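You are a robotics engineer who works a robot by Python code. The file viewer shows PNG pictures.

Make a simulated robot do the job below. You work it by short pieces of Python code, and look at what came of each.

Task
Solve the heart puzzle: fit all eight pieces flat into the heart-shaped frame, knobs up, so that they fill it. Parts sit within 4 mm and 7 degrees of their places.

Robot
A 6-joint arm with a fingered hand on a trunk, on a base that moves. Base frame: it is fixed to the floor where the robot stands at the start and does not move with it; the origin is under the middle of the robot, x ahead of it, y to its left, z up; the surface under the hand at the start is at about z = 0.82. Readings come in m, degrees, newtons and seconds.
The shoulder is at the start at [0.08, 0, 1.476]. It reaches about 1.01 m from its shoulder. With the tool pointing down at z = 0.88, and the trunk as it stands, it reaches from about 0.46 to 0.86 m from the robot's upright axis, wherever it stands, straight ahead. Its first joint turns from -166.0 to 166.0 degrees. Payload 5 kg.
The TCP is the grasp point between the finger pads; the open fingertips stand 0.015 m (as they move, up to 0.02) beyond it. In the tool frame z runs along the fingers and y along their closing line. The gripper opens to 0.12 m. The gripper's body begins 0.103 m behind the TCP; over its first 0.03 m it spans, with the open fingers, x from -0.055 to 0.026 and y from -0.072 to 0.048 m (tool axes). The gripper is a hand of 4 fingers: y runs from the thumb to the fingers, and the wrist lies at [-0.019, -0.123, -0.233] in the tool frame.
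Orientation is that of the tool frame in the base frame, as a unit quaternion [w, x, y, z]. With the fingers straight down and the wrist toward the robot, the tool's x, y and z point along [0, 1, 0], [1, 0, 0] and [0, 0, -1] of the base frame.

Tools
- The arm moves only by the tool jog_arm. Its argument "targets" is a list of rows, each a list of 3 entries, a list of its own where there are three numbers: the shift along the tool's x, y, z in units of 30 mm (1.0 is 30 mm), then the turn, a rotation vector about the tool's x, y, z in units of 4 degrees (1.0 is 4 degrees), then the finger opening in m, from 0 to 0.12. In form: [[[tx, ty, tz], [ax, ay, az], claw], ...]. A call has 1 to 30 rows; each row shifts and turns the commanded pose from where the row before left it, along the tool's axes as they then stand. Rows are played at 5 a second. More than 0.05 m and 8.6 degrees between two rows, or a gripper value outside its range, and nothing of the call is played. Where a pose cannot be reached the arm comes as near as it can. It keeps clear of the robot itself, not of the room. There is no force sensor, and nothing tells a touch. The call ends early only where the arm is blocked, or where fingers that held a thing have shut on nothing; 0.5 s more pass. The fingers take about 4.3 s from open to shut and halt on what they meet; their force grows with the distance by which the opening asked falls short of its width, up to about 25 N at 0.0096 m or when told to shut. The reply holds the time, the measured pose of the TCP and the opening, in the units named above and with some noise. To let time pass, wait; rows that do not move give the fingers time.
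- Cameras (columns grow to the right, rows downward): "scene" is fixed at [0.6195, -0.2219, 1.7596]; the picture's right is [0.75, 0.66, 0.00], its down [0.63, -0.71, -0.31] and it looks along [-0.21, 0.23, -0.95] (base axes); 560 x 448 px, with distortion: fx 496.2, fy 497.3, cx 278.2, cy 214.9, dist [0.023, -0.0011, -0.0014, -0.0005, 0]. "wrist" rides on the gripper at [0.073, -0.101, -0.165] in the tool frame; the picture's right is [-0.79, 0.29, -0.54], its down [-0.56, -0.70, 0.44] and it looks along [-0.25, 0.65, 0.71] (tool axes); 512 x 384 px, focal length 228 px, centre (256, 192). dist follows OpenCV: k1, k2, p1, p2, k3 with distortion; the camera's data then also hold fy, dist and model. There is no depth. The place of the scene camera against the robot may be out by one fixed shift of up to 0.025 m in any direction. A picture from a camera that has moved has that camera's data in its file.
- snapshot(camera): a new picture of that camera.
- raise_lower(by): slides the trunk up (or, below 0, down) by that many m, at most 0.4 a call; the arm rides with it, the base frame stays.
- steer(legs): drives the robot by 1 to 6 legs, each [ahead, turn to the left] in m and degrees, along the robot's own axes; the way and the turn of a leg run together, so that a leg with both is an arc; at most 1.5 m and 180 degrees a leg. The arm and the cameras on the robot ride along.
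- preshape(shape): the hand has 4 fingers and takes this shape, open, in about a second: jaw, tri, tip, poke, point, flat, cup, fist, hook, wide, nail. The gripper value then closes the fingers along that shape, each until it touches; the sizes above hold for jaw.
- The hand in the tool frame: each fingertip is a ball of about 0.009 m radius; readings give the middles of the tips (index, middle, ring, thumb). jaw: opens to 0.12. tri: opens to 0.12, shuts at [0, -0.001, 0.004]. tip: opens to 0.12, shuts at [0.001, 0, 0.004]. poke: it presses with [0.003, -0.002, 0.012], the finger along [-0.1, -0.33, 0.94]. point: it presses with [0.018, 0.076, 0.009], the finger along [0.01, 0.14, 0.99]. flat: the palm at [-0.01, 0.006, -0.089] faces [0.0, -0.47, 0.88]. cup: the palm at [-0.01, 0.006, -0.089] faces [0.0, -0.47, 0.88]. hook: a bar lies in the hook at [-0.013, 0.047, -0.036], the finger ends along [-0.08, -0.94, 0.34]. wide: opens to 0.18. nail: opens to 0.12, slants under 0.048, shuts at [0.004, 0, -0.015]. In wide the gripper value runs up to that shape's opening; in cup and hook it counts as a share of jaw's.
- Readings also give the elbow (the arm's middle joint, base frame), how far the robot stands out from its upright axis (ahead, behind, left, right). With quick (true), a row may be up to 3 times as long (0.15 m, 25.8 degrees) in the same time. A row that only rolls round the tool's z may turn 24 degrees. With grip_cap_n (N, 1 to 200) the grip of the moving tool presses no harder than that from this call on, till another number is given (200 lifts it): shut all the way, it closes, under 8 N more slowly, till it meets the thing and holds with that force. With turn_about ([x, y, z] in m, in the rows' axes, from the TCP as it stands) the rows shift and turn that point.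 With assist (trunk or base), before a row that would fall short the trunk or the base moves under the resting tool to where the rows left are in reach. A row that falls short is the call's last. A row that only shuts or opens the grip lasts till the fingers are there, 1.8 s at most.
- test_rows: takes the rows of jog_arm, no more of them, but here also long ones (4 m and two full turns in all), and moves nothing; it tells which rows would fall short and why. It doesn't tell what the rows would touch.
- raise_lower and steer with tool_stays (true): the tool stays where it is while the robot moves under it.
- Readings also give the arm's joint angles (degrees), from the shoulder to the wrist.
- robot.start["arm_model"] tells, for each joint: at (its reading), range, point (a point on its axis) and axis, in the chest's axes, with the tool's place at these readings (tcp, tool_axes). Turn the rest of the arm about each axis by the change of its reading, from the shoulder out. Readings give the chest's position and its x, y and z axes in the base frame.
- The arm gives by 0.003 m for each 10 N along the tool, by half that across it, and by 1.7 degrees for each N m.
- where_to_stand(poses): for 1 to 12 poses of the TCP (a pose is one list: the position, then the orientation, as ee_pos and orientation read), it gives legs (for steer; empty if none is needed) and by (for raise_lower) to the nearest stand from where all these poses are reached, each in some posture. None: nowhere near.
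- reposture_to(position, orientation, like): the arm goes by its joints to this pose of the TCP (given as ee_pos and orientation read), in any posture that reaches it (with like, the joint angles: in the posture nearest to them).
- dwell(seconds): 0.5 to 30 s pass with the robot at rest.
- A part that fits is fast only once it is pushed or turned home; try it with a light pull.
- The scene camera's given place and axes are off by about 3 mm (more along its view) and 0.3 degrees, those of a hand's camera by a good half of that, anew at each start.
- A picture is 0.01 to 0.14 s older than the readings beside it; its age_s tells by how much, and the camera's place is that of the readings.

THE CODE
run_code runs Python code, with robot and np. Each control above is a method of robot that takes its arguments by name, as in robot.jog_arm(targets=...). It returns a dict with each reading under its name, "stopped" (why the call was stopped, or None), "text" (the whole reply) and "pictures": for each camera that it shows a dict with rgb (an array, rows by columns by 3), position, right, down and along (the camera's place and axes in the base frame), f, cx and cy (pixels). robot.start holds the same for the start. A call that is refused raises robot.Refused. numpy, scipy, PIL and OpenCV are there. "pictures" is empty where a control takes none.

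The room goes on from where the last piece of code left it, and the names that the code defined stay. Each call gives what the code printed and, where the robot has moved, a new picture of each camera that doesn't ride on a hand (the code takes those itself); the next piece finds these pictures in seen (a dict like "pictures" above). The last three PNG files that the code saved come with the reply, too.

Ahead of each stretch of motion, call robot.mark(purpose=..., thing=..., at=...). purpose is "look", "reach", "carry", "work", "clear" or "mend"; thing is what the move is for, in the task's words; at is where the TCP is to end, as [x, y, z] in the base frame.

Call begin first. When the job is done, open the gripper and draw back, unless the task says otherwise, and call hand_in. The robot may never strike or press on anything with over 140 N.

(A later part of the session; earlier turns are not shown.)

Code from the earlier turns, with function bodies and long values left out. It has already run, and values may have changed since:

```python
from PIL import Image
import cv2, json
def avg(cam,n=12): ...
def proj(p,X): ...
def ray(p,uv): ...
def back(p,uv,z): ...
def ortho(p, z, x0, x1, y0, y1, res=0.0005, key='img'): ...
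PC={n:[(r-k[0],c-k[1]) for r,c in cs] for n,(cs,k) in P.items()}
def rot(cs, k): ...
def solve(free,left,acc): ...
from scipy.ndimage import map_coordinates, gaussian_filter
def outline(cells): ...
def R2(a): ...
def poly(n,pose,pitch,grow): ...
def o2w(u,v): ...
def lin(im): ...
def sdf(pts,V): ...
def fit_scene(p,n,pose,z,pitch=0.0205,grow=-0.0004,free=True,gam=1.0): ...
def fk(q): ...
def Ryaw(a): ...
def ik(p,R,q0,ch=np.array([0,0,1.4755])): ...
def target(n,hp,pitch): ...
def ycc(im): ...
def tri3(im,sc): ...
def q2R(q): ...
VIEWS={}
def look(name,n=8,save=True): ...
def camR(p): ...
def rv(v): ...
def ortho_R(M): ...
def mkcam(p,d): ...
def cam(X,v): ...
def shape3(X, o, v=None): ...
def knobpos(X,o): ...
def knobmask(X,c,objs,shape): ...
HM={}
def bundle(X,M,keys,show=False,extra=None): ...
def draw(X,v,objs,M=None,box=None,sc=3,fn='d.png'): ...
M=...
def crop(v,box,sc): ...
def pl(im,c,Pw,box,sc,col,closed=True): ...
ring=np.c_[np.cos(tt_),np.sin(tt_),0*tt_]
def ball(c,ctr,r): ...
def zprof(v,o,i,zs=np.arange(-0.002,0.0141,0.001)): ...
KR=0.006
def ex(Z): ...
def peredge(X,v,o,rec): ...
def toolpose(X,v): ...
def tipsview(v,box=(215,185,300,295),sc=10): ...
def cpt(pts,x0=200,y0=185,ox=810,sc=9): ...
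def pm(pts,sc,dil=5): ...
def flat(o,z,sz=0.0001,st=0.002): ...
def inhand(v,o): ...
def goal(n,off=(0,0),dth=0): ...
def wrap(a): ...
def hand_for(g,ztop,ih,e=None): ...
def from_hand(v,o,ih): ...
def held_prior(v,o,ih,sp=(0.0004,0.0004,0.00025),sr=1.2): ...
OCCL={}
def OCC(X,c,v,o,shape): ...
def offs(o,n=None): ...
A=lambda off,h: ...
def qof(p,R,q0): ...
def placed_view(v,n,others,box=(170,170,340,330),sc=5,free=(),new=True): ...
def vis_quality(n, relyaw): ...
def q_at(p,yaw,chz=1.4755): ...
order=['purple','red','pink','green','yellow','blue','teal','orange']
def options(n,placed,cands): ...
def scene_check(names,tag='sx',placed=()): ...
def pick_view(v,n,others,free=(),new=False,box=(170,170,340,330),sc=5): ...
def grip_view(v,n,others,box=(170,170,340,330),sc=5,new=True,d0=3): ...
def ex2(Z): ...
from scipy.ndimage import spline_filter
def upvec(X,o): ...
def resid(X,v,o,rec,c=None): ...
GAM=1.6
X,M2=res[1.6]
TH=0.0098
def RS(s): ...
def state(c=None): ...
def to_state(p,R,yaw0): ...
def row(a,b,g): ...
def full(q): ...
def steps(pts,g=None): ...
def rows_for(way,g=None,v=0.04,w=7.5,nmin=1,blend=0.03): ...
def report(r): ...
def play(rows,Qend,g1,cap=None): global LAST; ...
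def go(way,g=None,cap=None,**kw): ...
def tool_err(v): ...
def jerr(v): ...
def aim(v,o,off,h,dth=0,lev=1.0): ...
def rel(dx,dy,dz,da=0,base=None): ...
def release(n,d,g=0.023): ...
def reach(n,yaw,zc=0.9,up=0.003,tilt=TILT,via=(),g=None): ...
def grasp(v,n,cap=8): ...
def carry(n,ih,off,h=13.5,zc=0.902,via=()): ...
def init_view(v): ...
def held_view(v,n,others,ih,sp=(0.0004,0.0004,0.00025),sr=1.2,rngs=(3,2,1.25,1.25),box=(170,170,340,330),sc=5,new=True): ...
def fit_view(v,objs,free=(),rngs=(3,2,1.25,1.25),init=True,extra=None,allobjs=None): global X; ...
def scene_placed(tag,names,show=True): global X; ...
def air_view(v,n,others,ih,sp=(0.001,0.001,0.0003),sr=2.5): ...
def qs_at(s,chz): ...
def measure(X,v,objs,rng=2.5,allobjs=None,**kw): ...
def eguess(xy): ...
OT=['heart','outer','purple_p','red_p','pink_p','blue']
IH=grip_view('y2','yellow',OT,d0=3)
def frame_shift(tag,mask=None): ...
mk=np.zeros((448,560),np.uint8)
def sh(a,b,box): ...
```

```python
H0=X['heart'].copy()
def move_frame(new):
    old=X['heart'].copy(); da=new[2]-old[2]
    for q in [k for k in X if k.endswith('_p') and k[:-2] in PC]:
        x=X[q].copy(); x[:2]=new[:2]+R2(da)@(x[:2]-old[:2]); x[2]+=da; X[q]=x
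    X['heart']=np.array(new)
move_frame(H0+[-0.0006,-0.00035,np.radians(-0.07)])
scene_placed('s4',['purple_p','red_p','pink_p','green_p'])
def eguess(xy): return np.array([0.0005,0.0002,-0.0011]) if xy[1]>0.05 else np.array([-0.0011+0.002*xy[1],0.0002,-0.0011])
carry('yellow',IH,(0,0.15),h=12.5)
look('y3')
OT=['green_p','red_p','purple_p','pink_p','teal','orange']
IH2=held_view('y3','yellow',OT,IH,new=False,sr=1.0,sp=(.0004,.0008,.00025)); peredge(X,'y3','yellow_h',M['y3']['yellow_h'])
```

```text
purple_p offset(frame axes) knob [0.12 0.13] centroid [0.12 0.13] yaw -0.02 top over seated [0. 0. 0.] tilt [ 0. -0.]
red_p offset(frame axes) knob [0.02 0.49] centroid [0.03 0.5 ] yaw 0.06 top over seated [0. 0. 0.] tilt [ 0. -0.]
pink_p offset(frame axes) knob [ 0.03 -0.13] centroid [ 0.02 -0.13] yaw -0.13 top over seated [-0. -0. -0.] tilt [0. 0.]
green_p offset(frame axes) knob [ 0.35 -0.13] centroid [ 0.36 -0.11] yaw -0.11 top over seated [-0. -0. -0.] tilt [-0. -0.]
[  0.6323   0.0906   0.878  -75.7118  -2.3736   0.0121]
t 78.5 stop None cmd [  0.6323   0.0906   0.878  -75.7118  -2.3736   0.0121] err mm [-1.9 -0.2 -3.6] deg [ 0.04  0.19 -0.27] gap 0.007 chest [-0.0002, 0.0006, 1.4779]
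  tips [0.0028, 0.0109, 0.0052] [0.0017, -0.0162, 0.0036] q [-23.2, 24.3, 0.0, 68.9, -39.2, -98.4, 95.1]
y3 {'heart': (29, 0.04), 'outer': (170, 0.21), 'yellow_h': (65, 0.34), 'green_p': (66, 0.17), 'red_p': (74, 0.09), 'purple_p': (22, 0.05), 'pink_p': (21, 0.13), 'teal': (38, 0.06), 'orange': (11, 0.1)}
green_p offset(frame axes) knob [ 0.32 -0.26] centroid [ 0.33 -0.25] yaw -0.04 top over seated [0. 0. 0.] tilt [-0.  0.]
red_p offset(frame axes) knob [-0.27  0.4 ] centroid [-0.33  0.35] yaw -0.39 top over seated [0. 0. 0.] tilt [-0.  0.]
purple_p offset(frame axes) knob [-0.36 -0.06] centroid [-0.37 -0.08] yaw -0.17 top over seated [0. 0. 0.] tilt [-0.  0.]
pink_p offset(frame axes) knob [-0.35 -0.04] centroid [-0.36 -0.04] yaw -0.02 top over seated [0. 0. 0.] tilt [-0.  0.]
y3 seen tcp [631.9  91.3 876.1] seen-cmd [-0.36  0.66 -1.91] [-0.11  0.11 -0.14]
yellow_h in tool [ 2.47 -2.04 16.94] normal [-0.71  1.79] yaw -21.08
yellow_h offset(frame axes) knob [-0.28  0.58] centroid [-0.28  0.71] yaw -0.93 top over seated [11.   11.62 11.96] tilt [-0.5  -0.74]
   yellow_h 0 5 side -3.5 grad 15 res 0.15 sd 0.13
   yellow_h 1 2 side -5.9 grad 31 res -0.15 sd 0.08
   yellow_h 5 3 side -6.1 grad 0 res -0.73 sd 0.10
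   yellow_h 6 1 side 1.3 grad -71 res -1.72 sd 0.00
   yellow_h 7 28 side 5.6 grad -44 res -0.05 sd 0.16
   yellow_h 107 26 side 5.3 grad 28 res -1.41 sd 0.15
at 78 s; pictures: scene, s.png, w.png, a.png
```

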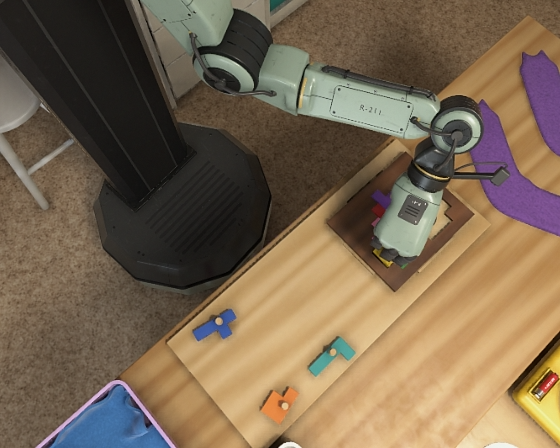

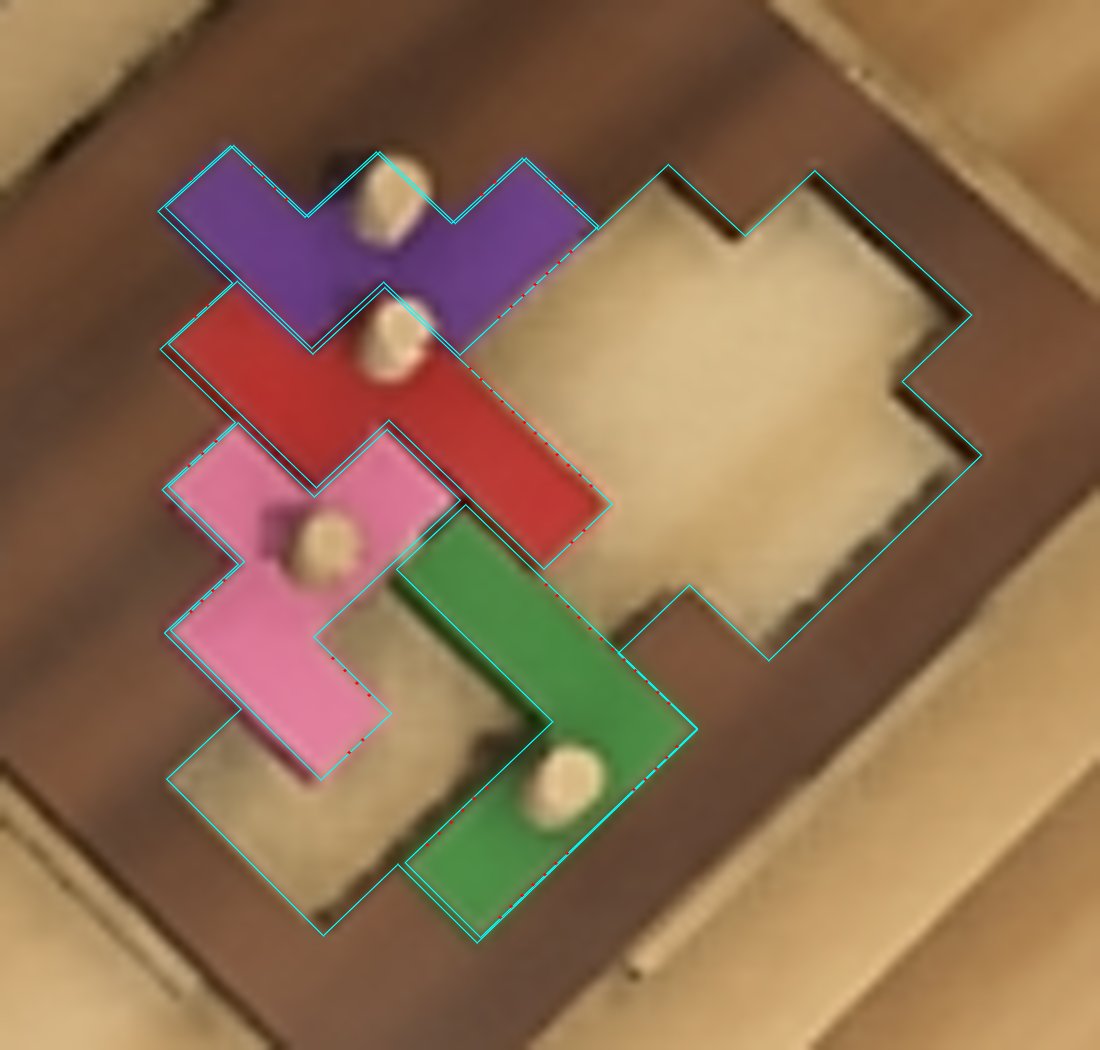

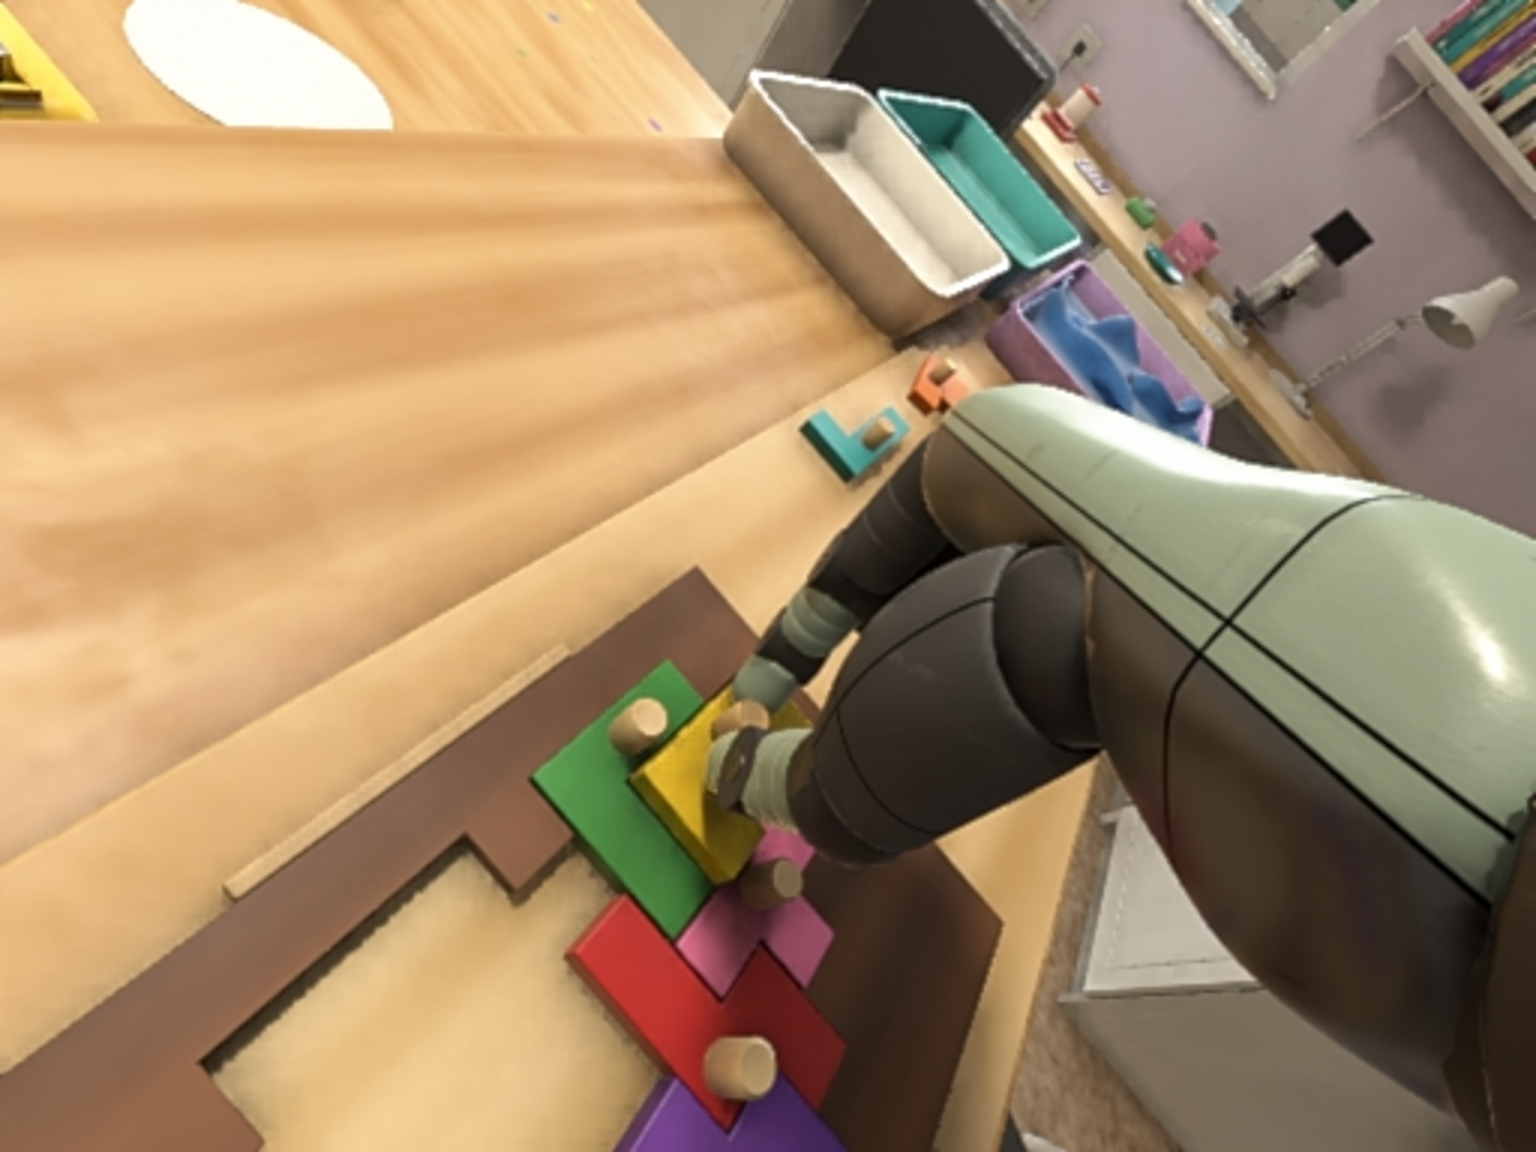

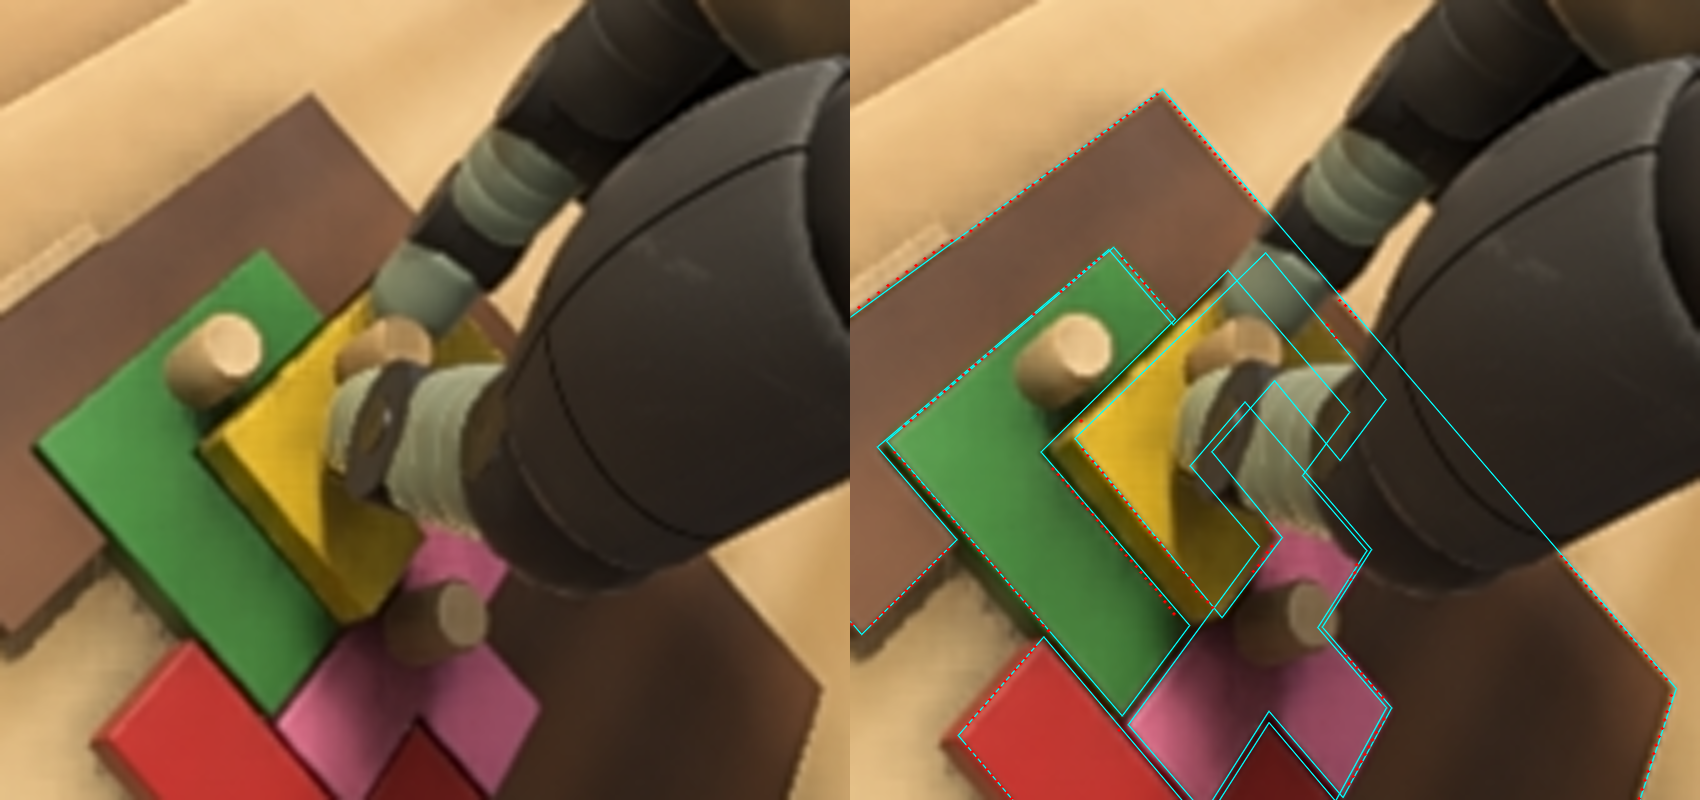

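```python
def extra_edge(X,v,o,i,bot,sign,s0=0.05,s1=0.95,rng=1.2,wt=0.8,ch=None):
    p=VIEWS[v]; c=cam(X,v); V=shape3(X,o)-bot*upvec(X,o)*X['th'][0]; a,b=V[i],V[(i+1)%len(V)]
    img=p['Ys'] if ch is None else spline_filter((p['img'][...,ch]/255)**GAM)
    L=np.linalg.norm(proj(c,a)-proj(c,b)); ss=np.arange(s0,s1,1.5/L); m=knobmask(X,c,[o],(384,512))|HM[v]; ts=np.arange(-rng-.5,rng+.51,0.125); rec=[]
    nw=np.cross(b-a,[0,0,1]); nw/=np.linalg.norm(nw)
    for s in ss:
        P_=a+s*(b-a); uv=proj(c,P_); tg=proj(c,P_+(b-a)*1e-3)-uv; tg/=np.linalg.norm(tg); nn=np.array([tg[1],-tg[0]]); nn*=np.sign((proj(c,P_+nw*1e-4)-uv)@nn)
        if m[int(round(uv[1])),int(round(uv[0]))]: continue
        G=uv+ts[:,None,None]*nn+np.array([-.7,0,.7])[None,:,None]*tg; pr=map_coordinates(img,[G[...,1],G[...,0]],order=3,prefilter=False).mean(1)
        g=sign*(pr[8:]-pr[:-8]); q=np.argmax(g)
        if q in(0,len(g)-1) or g[q]<0.005: continue
        d=ts[4:-4][q]+0.0625*(g[q-1]-g[q+1])/(g[q-1]-2*g[q]+g[q+1]); rec.append([i+100*bot,s,*(uv+d*nn),*nn,wt,3,sign*30])
    return np.array(rec).reshape(-1,9)
CUSTOM={}
measure_e=measure
def measure(X,v,objs,rng=2.5,allobjs=None,**kw):
    out=measure_e(X,v,objs,rng,allobjs,**kw)
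    for o,lst in CUSTOM.items():
        if o in out:
            r=out[o]
            for a in lst:
                r=r[r[:,0]!=a['i']+100*a['bot']]
                if a.get('sign'): r=np.vstack([r,extra_edge(X,v,o,rng=min(rng,1.8),**a)])
            out[o]=r
    return out
CUSTOM['yellow_h']=[dict(i=7,bot=1,sign=-1,ch=0),dict(i=6,bot=1,sign=-1,ch=0),dict(i=6,bot=0),dict(i=5,bot=0)]
IH2=held_view('y3','yellow',OT,IH,new=False,sr=1.0,sp=(.0004,.0008,.00025)); peredge(X,'y3','yellow_h',M['y3']['yellow_h'])
def closeup(v,o,box,sc=12):
    a=crop(v,box,sc); a=(255*(a/255.)**0.7).astype(np.uint8); b=a.copy(); c=cam(X,v); V=shape3(X,o)
    pl(b,c,V,box,sc,(0,255,255)); pl(b,c,V-upvec(X,o)*TH,box,sc,(255,0,255)); pl(b,c,knobpos(X,o)+upvec(X,o)*0.016+ring*KR,box,sc,(0,0,255))
    Image.fromarray(np.hstack([a,b])).save('b.png')
closeup('y3','yellow_h',(203,218,275,303))
```

```text
y3 {'heart': (29, 0.05), 'outer': (170, 0.21), 'yellow_h': (88, 0.11), 'green_p': (65, 0.16), 'red_p': (74, 0.1), 'purple_p': (22, 0.05), 'pink_p': (21, 0.11), 'teal': (38, 0.06), 'orange': (11, 0.1)}
green_p offset(frame axes) knob [ 0.35 -0.29] centroid [ 0.35 -0.28] yaw -0.02 top over seated [0. 0. 0.] tilt [-0.  0.]
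red_p offset(frame axes) knob [-0.3  0.4] centroid [-0.36  0.34] yaw -0.42 top over seated [0. 0. 0.] tilt [-0.  0.]
purple_p offset(frame axes) knob [-0.36 -0.07] centroid [-0.37 -0.08] yaw -0.16 top over seated [0. 0. 0.] tilt [-0.  0.]
pink_p offset(frame axes) knob [-0.37 -0.11] centroid [-0.37 -0.11] yaw 0.08 top over seated [0. 0. 0.] tilt [-0.  0.]
y3 seen tcp [631.9  91.3 876.2] seen-cmd [-0.36  0.65 -1.89] [-0.11  0.1  -0.13]
yellow_h in tool [ 2.38 -1.73 16.95] normal [-0.59  0.92] yaw -20.81
yellow_h offset(frame axes) knob [-0.22  0.12] centroid [-0.22  0.21] yaw -0.66 top over seated [10.48 11.64 12.46] tilt [-1.37 -0.84]
   yellow_h 0 5 side -3.5 grad 17 res 0.09 sd 0.12
   yellow_h 1 1 side -5.7 grad 34 res 0.20 sd 0.00
   yellow_h 7 28 side 5.5 grad -44 res -0.17 sd 0.18
   yellow_h 106 27 side 3.0 grad -30 res -0.06 sd 0.27
   yellow_h 107 27 side 3.0 grad -30 res 0.07 sd 0.08
at 78 s; pictures: a.png, b.png
```

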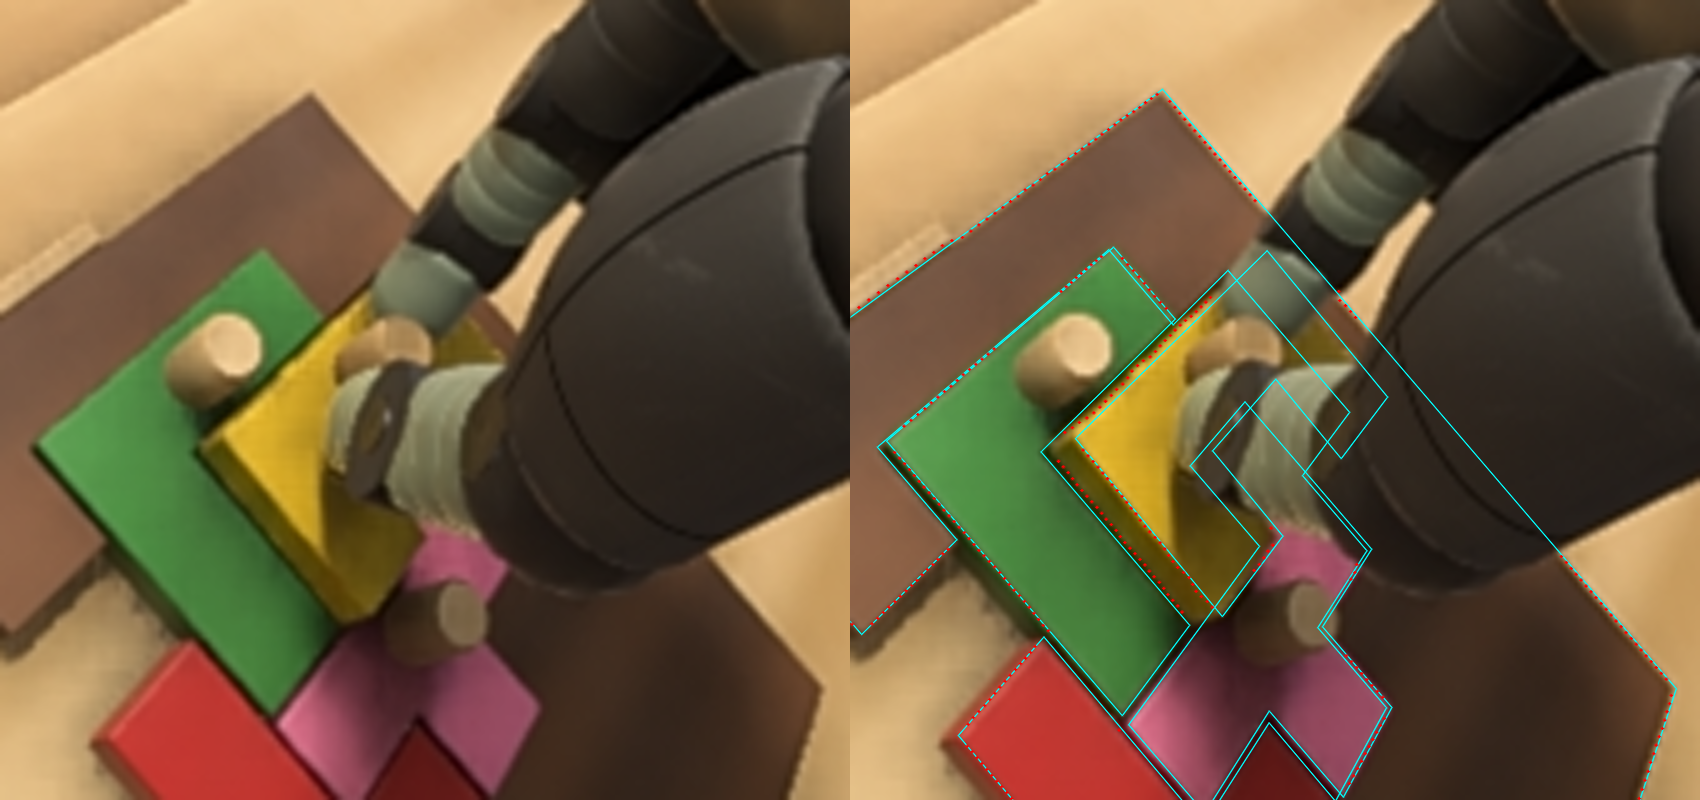

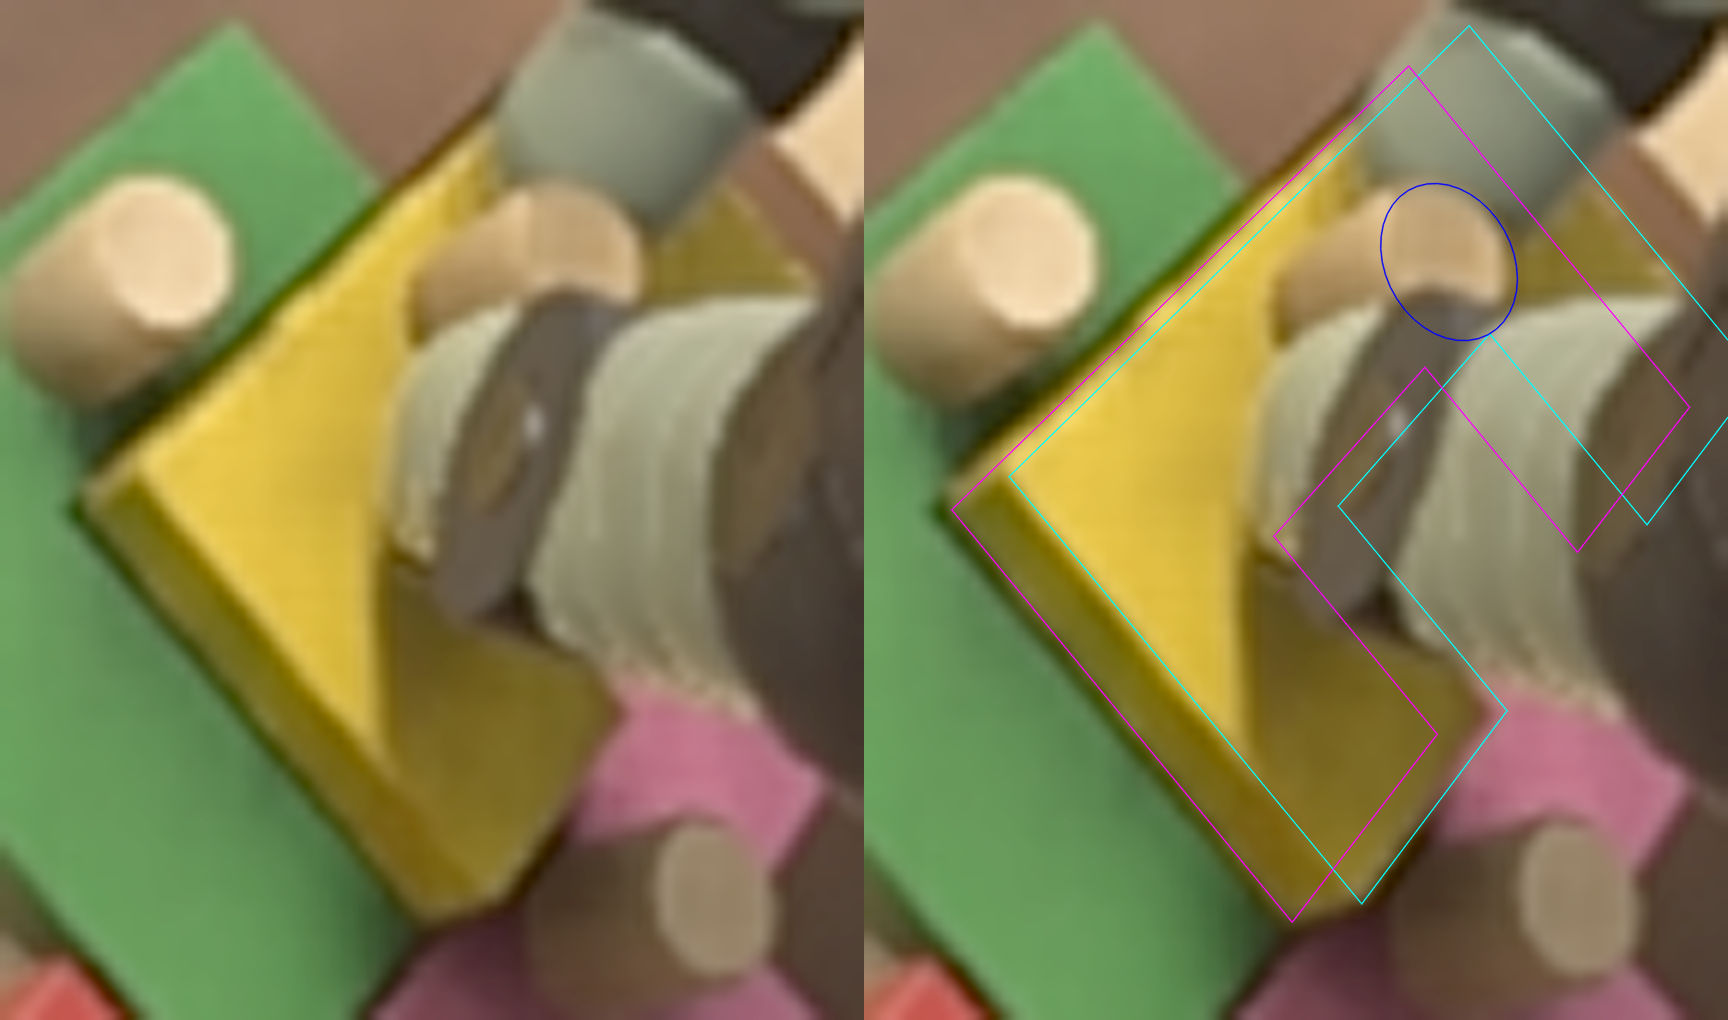

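```python
rows,q=steps([rel(0,-0.05,-0.9,0.55),rel(0,-0.05,-1.9,0.6),rel(0,-0.05,-3.2,0.6)]); play(rows,q,0.0)
CUSTOM['yellow_h']=[dict(i=7,bot=1),dict(i=6,bot=1,sign=-1,ch=0,wt=0.5),dict(i=6,bot=0),dict(i=5,bot=0)]
IH2=held_view('y3','yellow',OT,IH,new=False,sr=0.7,sp=(.0004,.0008,.00025))
IH3=held_view('y4','yellow',OT,IH2,sp=(.0003,.0003,.0002),sr=0.5)
```

```text
t 79.4 stop None cmd [  0.6323   0.0906   0.8748 -75.1118  -2.3736   0.0121] err mm [-2.2  0.5 -3. ] deg [ 0.05  0.09 -0.41] gap 0.0078 chest [-0.0004, 0.0004, 1.4779]
  tips [0.0028, 0.0109, 0.0052] [0.0017, -0.0162, 0.0036] q [-23.2, 24.1, 0.0, 68.6, -39.2, -97.8, 95.0]
y3 {'heart': (29, 0.05), 'outer': (170, 0.21), 'yellow_h': (63, 0.13), 'green_p': (65, 0.15), 'red_p': (74, 0.11), 'purple_p': (22, 0.04), 'pink_p': (20, 0.09), 'teal': (39, 0.06), 'orange': (11, 0.1)}
green_p offset(frame axes) knob [ 0.37 -0.3 ] centroid [ 0.37 -0.29] yaw -0.01 top over seated [0. 0. 0.] tilt [-0.  0.]
red_p offset(frame axes) knob [-0.32  0.41] centroid [-0.39  0.35] yaw -0.44 top over seated [0. 0. 0.] tilt [-0.  0.]
purple_p offset(frame axes) knob [-0.36 -0.08] centroid [-0.37 -0.09] yaw -0.16 top over seated [0. 0. 0.] tilt [-0.  0.]
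pink_p offset(frame axes) knob [-0.39 -0.15] centroid [-0.38 -0.15] yaw 0.15 top over seated [0. 0. 0.] tilt [0. 0.]
y3 seen tcp [631.9  91.3 876.2] seen-cmd [-0.35  0.66 -1.86] [-0.1   0.1  -0.13]
yellow_h in tool [ 2.55 -2.03 16.96] normal [-0.6   1.96] yaw -20.91
yellow_h offset(frame axes) knob [-0.22  0.63] centroid [-0.22  0.74] yaw -0.75 top over seated [11.17 11.64 11.89] tilt [-0.35 -0.6 ]
y4 {'heart': (30, 0.04), 'outer': (167, 0.16), 'yellow_h': (62, 0.11), 'green_p': (67, 0.09), 'red_p': (76, 0.11), 'purple_p': (21, 0.11), 'pink_p': (20, 0.06), 'teal': (37, 0.07), 'orange': (9, 0.16)}
green_p offset(frame axes) knob [ 0.38 -0.22] centroid [ 0.39 -0.2 ] yaw -0.09 top over seated [-0. -0.  0.] tilt [-0. -0.]
red_p offset(frame axes) knob [-0.35  0.4 ] centroid [-0.41  0.34] yaw -0.43 top over seated [0. 0. 0.] tilt [-0.  0.]
purple_p offset(frame axes) knob [-0.37 -0.09] centroid [-0.38 -0.1 ] yaw -0.15 top over seated [0. 0. 0.] tilt [-0. -0.]
pink_p offset(frame axes) knob [-0.42 -0.18] centroid [-0.4  -0.18] yaw 0.2 top over seated [0. 0. 0.] tilt [0. 0.]
y4 seen tcp [631.7  90.9 873. ] seen-cmd [-0.6   0.4  -1.88] [-0.1   0.1  -0.18]
yellow_h in tool [ 2.48 -1.88 16.93] normal [-0.58  1.88] yaw -21.24
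yellow_h offset(frame axes) knob [-0.46  0.14] centroid [-0.46  0.22] yaw -0.54 top over seated [7.94 8.46 8.75] tilt [-0.42 -0.6 ]
at 79 s; pictures: scene, a.png
```

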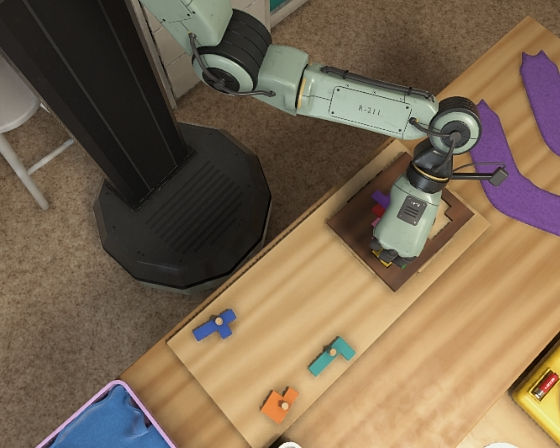

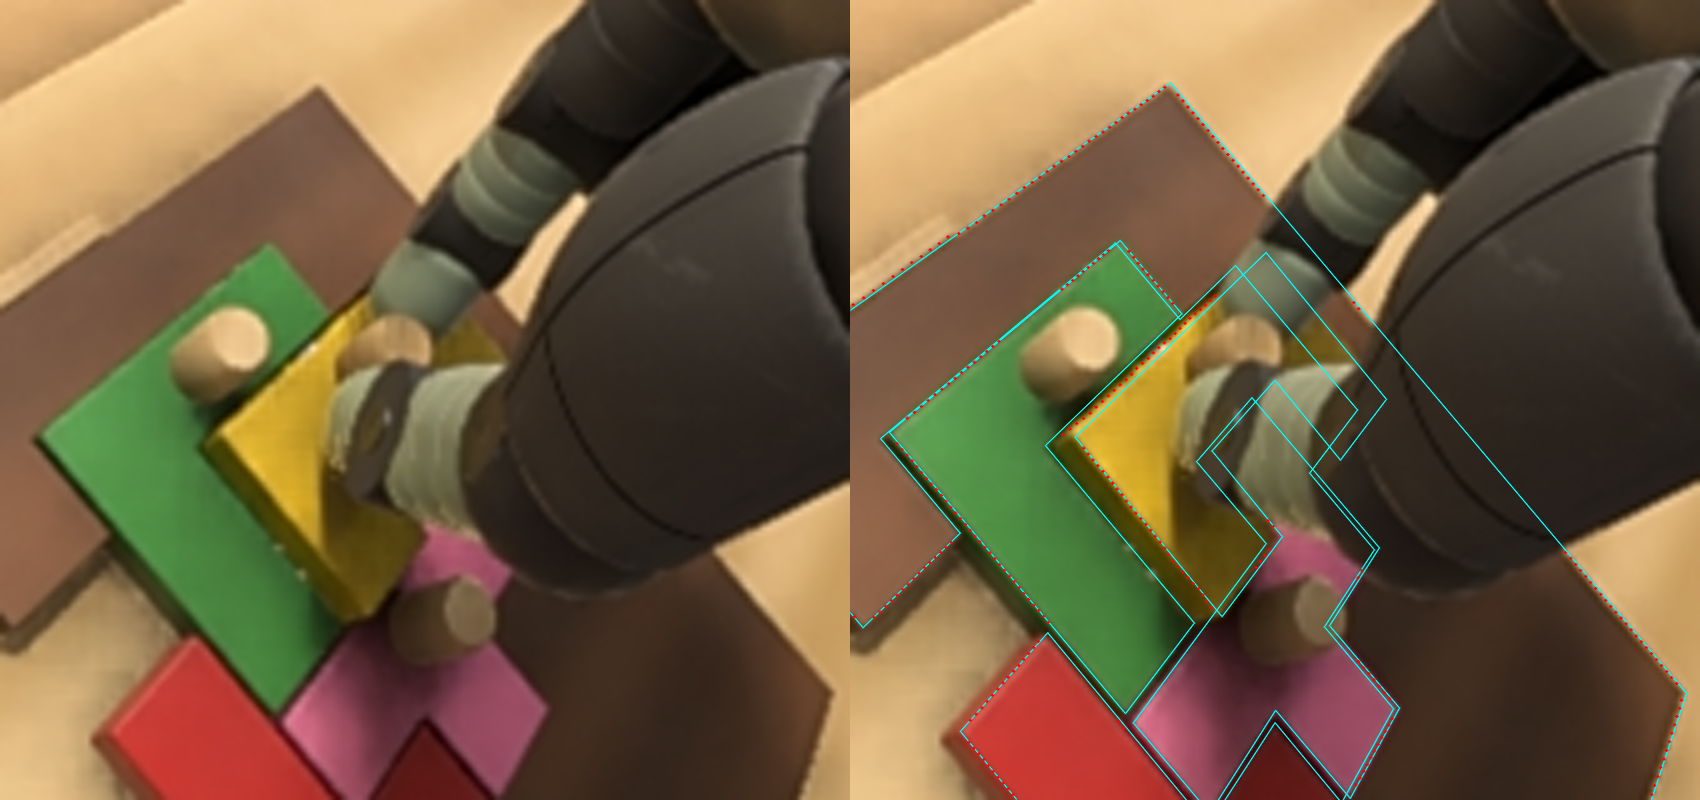

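```python
rows,q=steps([rel(0.45,0.05,-0.3,0.25),rel(0.45,0.05,-1.6,0.25),rel(0.45,0.05,-3.2,0.25)]); play(rows,q,0.0)
CUSTOM['yellow_h']=[dict(i=7,bot=1),dict(i=6,bot=1),dict(i=6,bot=0),dict(i=5,bot=0)]
IH4=held_view('y5','yellow',OT,IH3,sp=(.0003,.0003,.0003),sr=1)
```

```text
t 80.4 stop None cmd [  0.6327   0.0906   0.8716 -74.8618  -2.3736   0.0121] err mm [-0.5  1.  -3.4] deg [ 0.05  0.1  -0.08] gap 0.0078 chest [-0.0004, 0.0004, 1.4779]
  tips [0.0028, 0.0109, 0.0052] [0.0017, -0.0162, 0.0036] q [-23.2, 24.1, 0.0, 68.2, -39.2, -97.1, 94.9]
y5 {'heart': (31, 0.06), 'outer': (164, 0.19), 'yellow_h': (39, 0.07), 'green_p': (66, 0.11), 'red_p': (77, 0.13), 'purple_p': (21, 0.11), 'pink_p': (20, 0.05), 'teal': (35, 0.07), 'orange': (7, 0.07)}
green_p offset(frame axes) knob [ 0.38 -0.03] centroid [0.43 0.03] yaw -0.33 top over seated [-0. -0. -0.] tilt [-0. -0.]
red_p offset(frame axes) knob [-0.38  0.38] centroid [-0.44  0.32] yaw -0.43 top over seated [0. 0. 0.] tilt [-0.  0.]
purple_p offset(frame axes) knob [-0.38 -0.09] centroid [-0.39 -0.1 ] yaw -0.15 top over seated [0. 0. 0.] tilt [-0. -0.]
pink_p offset(frame axes) knob [-0.41 -0.15] centroid [-0.4  -0.15] yaw 0.17 top over seated [-0. -0. -0.] tilt [ 0. -0.]
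y5 seen tcp [632.4  91.5 870.2] seen-cmd [-0.34  1.   -1.49] [-0.05  0.09  0.1 ]
yellow_h in tool [ 2.48 -1.79 16.91] normal [-0.5   1.56] yaw -21.53
yellow_h offset(frame axes) knob [0.2  0.71] centroid [0.2  0.75] yaw -0.31 top over seated [5.   5.68 6.12] tilt [-0.7  -0.62]
at 80 s; pictures: scene, a.png
```

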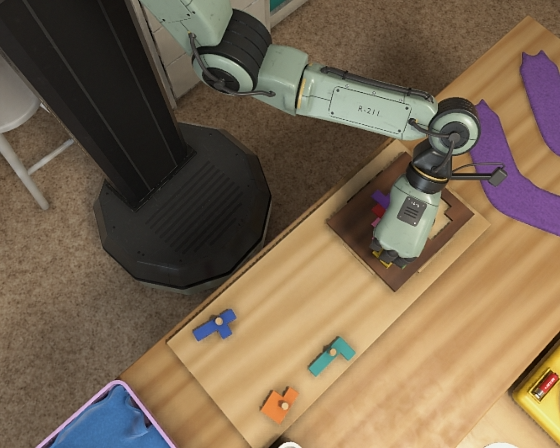

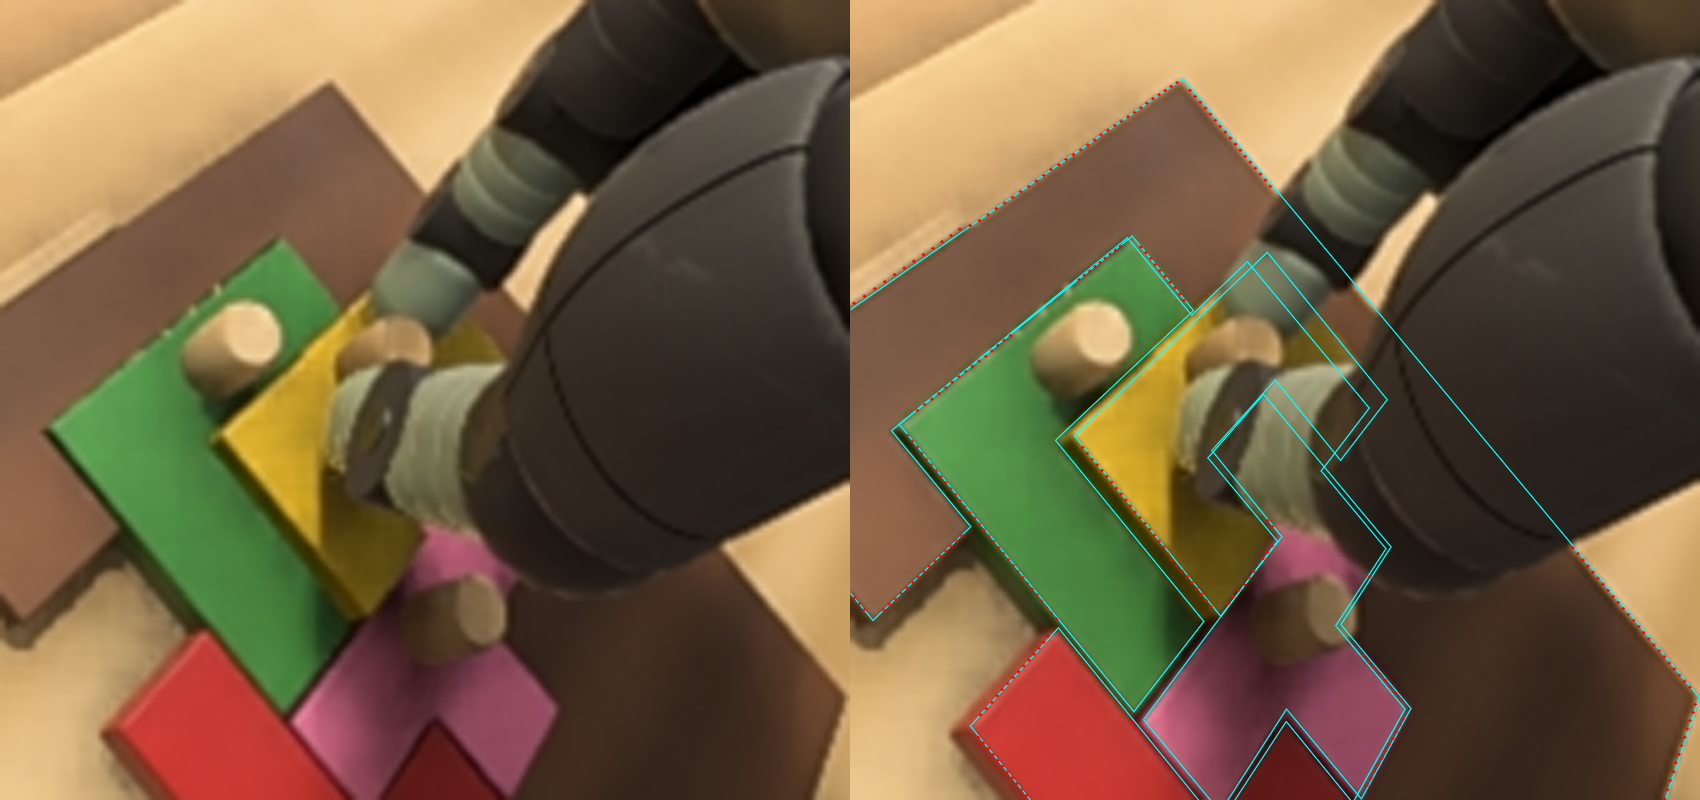

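```python
rows,q=steps([rel(-0.05,-0.25,-1.8),rel(-0.1,-0.45,-3.7),rel(-0.1,-0.5,-5.2)]); play(rows,q,0.0)
IH5=held_view('y6','yellow',OT,IH4,sp=(.0003,.0003,.0003),sr=1)
```

```text
t 81.3 stop None cmd [  0.6326   0.0901   0.8664 -74.8618  -2.3736   0.0121] err mm [-1.9  0.1 -3. ] deg [ 0.05  0.1  -0.08] gap 0.0079 chest [-0.0004, 0.0004, 1.4779]
  tips [0.0028, 0.0109, 0.0052] [0.0017, -0.0162, 0.0036] q [-23.1, 24.1, 0.0, 67.3, -39.1, -96.4, 95.4]
numpy/_core/fromnumeric.py:3860: RuntimeWarning: Mean of empty slice.
  return _methods._mean(a, axis=axis, dtype=dtype,
numpy/_core/_methods.py:144: RuntimeWarning: invalid value encountered in scalar divide
  ret = ret.dtype.type(ret / rcount)
y6 {'heart': (30, 0.04), 'outer': (162, 0.14), 'yellow_h': (0, nan), 'green_p': (69, 0.18), 'red_p': (78, 0.15), 'purple_p': (18, 0.04), 'pink_p': (19, 0.08), 'teal': (37, 0.06), 'orange': (8, 0.09)}
green_p offset(frame axes) knob [ 0.4  -0.08] centroid [ 0.43 -0.04] yaw -0.24 top over seated [0. 0. 0.] tilt [-0.  0.]
red_p offset(frame axes) knob [-0.4   0.38] centroid [-0.46  0.33] yaw -0.4 top over seated [0. 0. 0.] tilt [-0.  0.]
purple_p offset(frame axes) knob [-0.38 -0.09] centroid [-0.39 -0.11] yaw -0.15 top over seated [0. 0. 0.] tilt [-0. -0.]
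pink_p offset(frame axes) knob [-0.39 -0.12] centroid [-0.38 -0.12] yaw 0.14 top over seated [-0. -0. -0.] tilt [ 0. -0.]
y6 seen tcp [632.4  90.5 865.1] seen-cmd [-0.2   0.48 -1.37] [-0.07  0.12  0.06]
yellow_h in tool [ 2.48 -1.79 16.91] normal [-0.5   1.56] yaw -21.53
yellow_h offset(frame axes) knob [ 0.27 -0.3 ] centroid [ 0.27 -0.25] yaw -0.34 top over seated [-0.08  0.6   1.04] tilt [-0.72 -0.58]
at 81 s; pictures: scene, a.png
```

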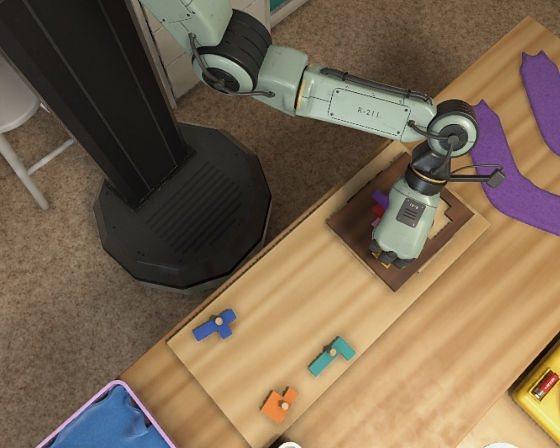

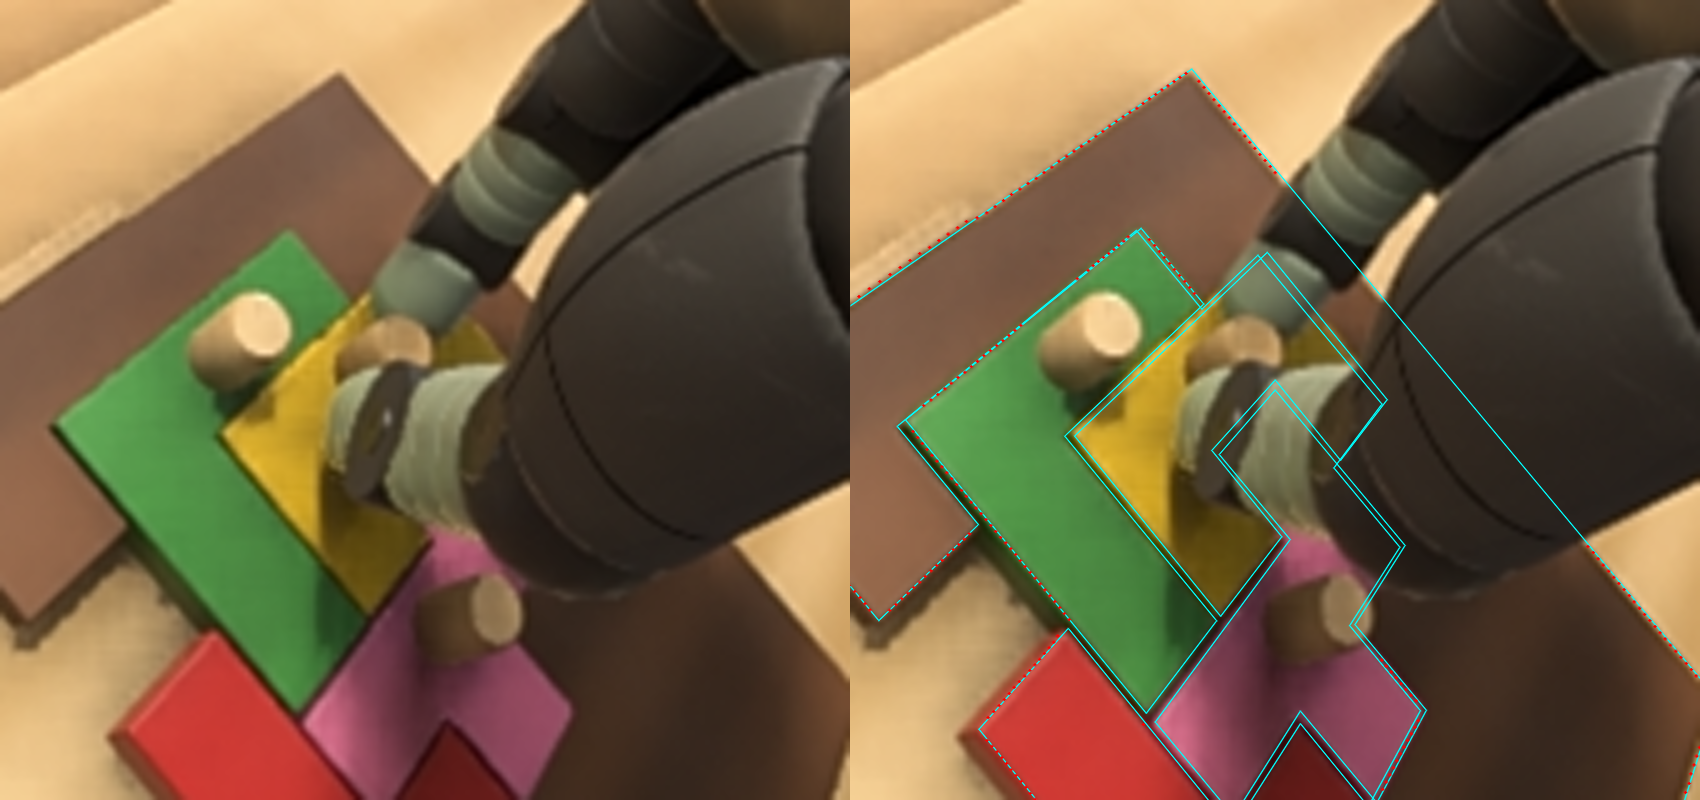

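```python
CUSTOM.clear()
release('yellow',(-0.05,0.1,-0.5),g=0.026)
look('y7',save=False); Image.fromarray(crop('y7',(170,170,340,330),6)).save('a.png')
scene_check(order[5:])
```

```text
t 83.3 stop None cmd [  0.6326   0.0902   0.8659 -74.8618  -2.3736   0.0121] err mm [-1.4  0.3 -2.3] deg [ 0.16  0.12 -0.08] gap 0.0333 chest [-0.0005, 0.0004, 1.4779]
  tips [0.0003, 0.0221, 0.0045] [-0.0001, -0.0287, 0.0028] q [-23.1, 24.1, 0.0, 67.2, -39.0, -96.2, 95.5]
cells still in place (of 4): {'blue': 4, 'teal': 4, 'orange': 4}
at 83 s; pictures: scene, a.png
```

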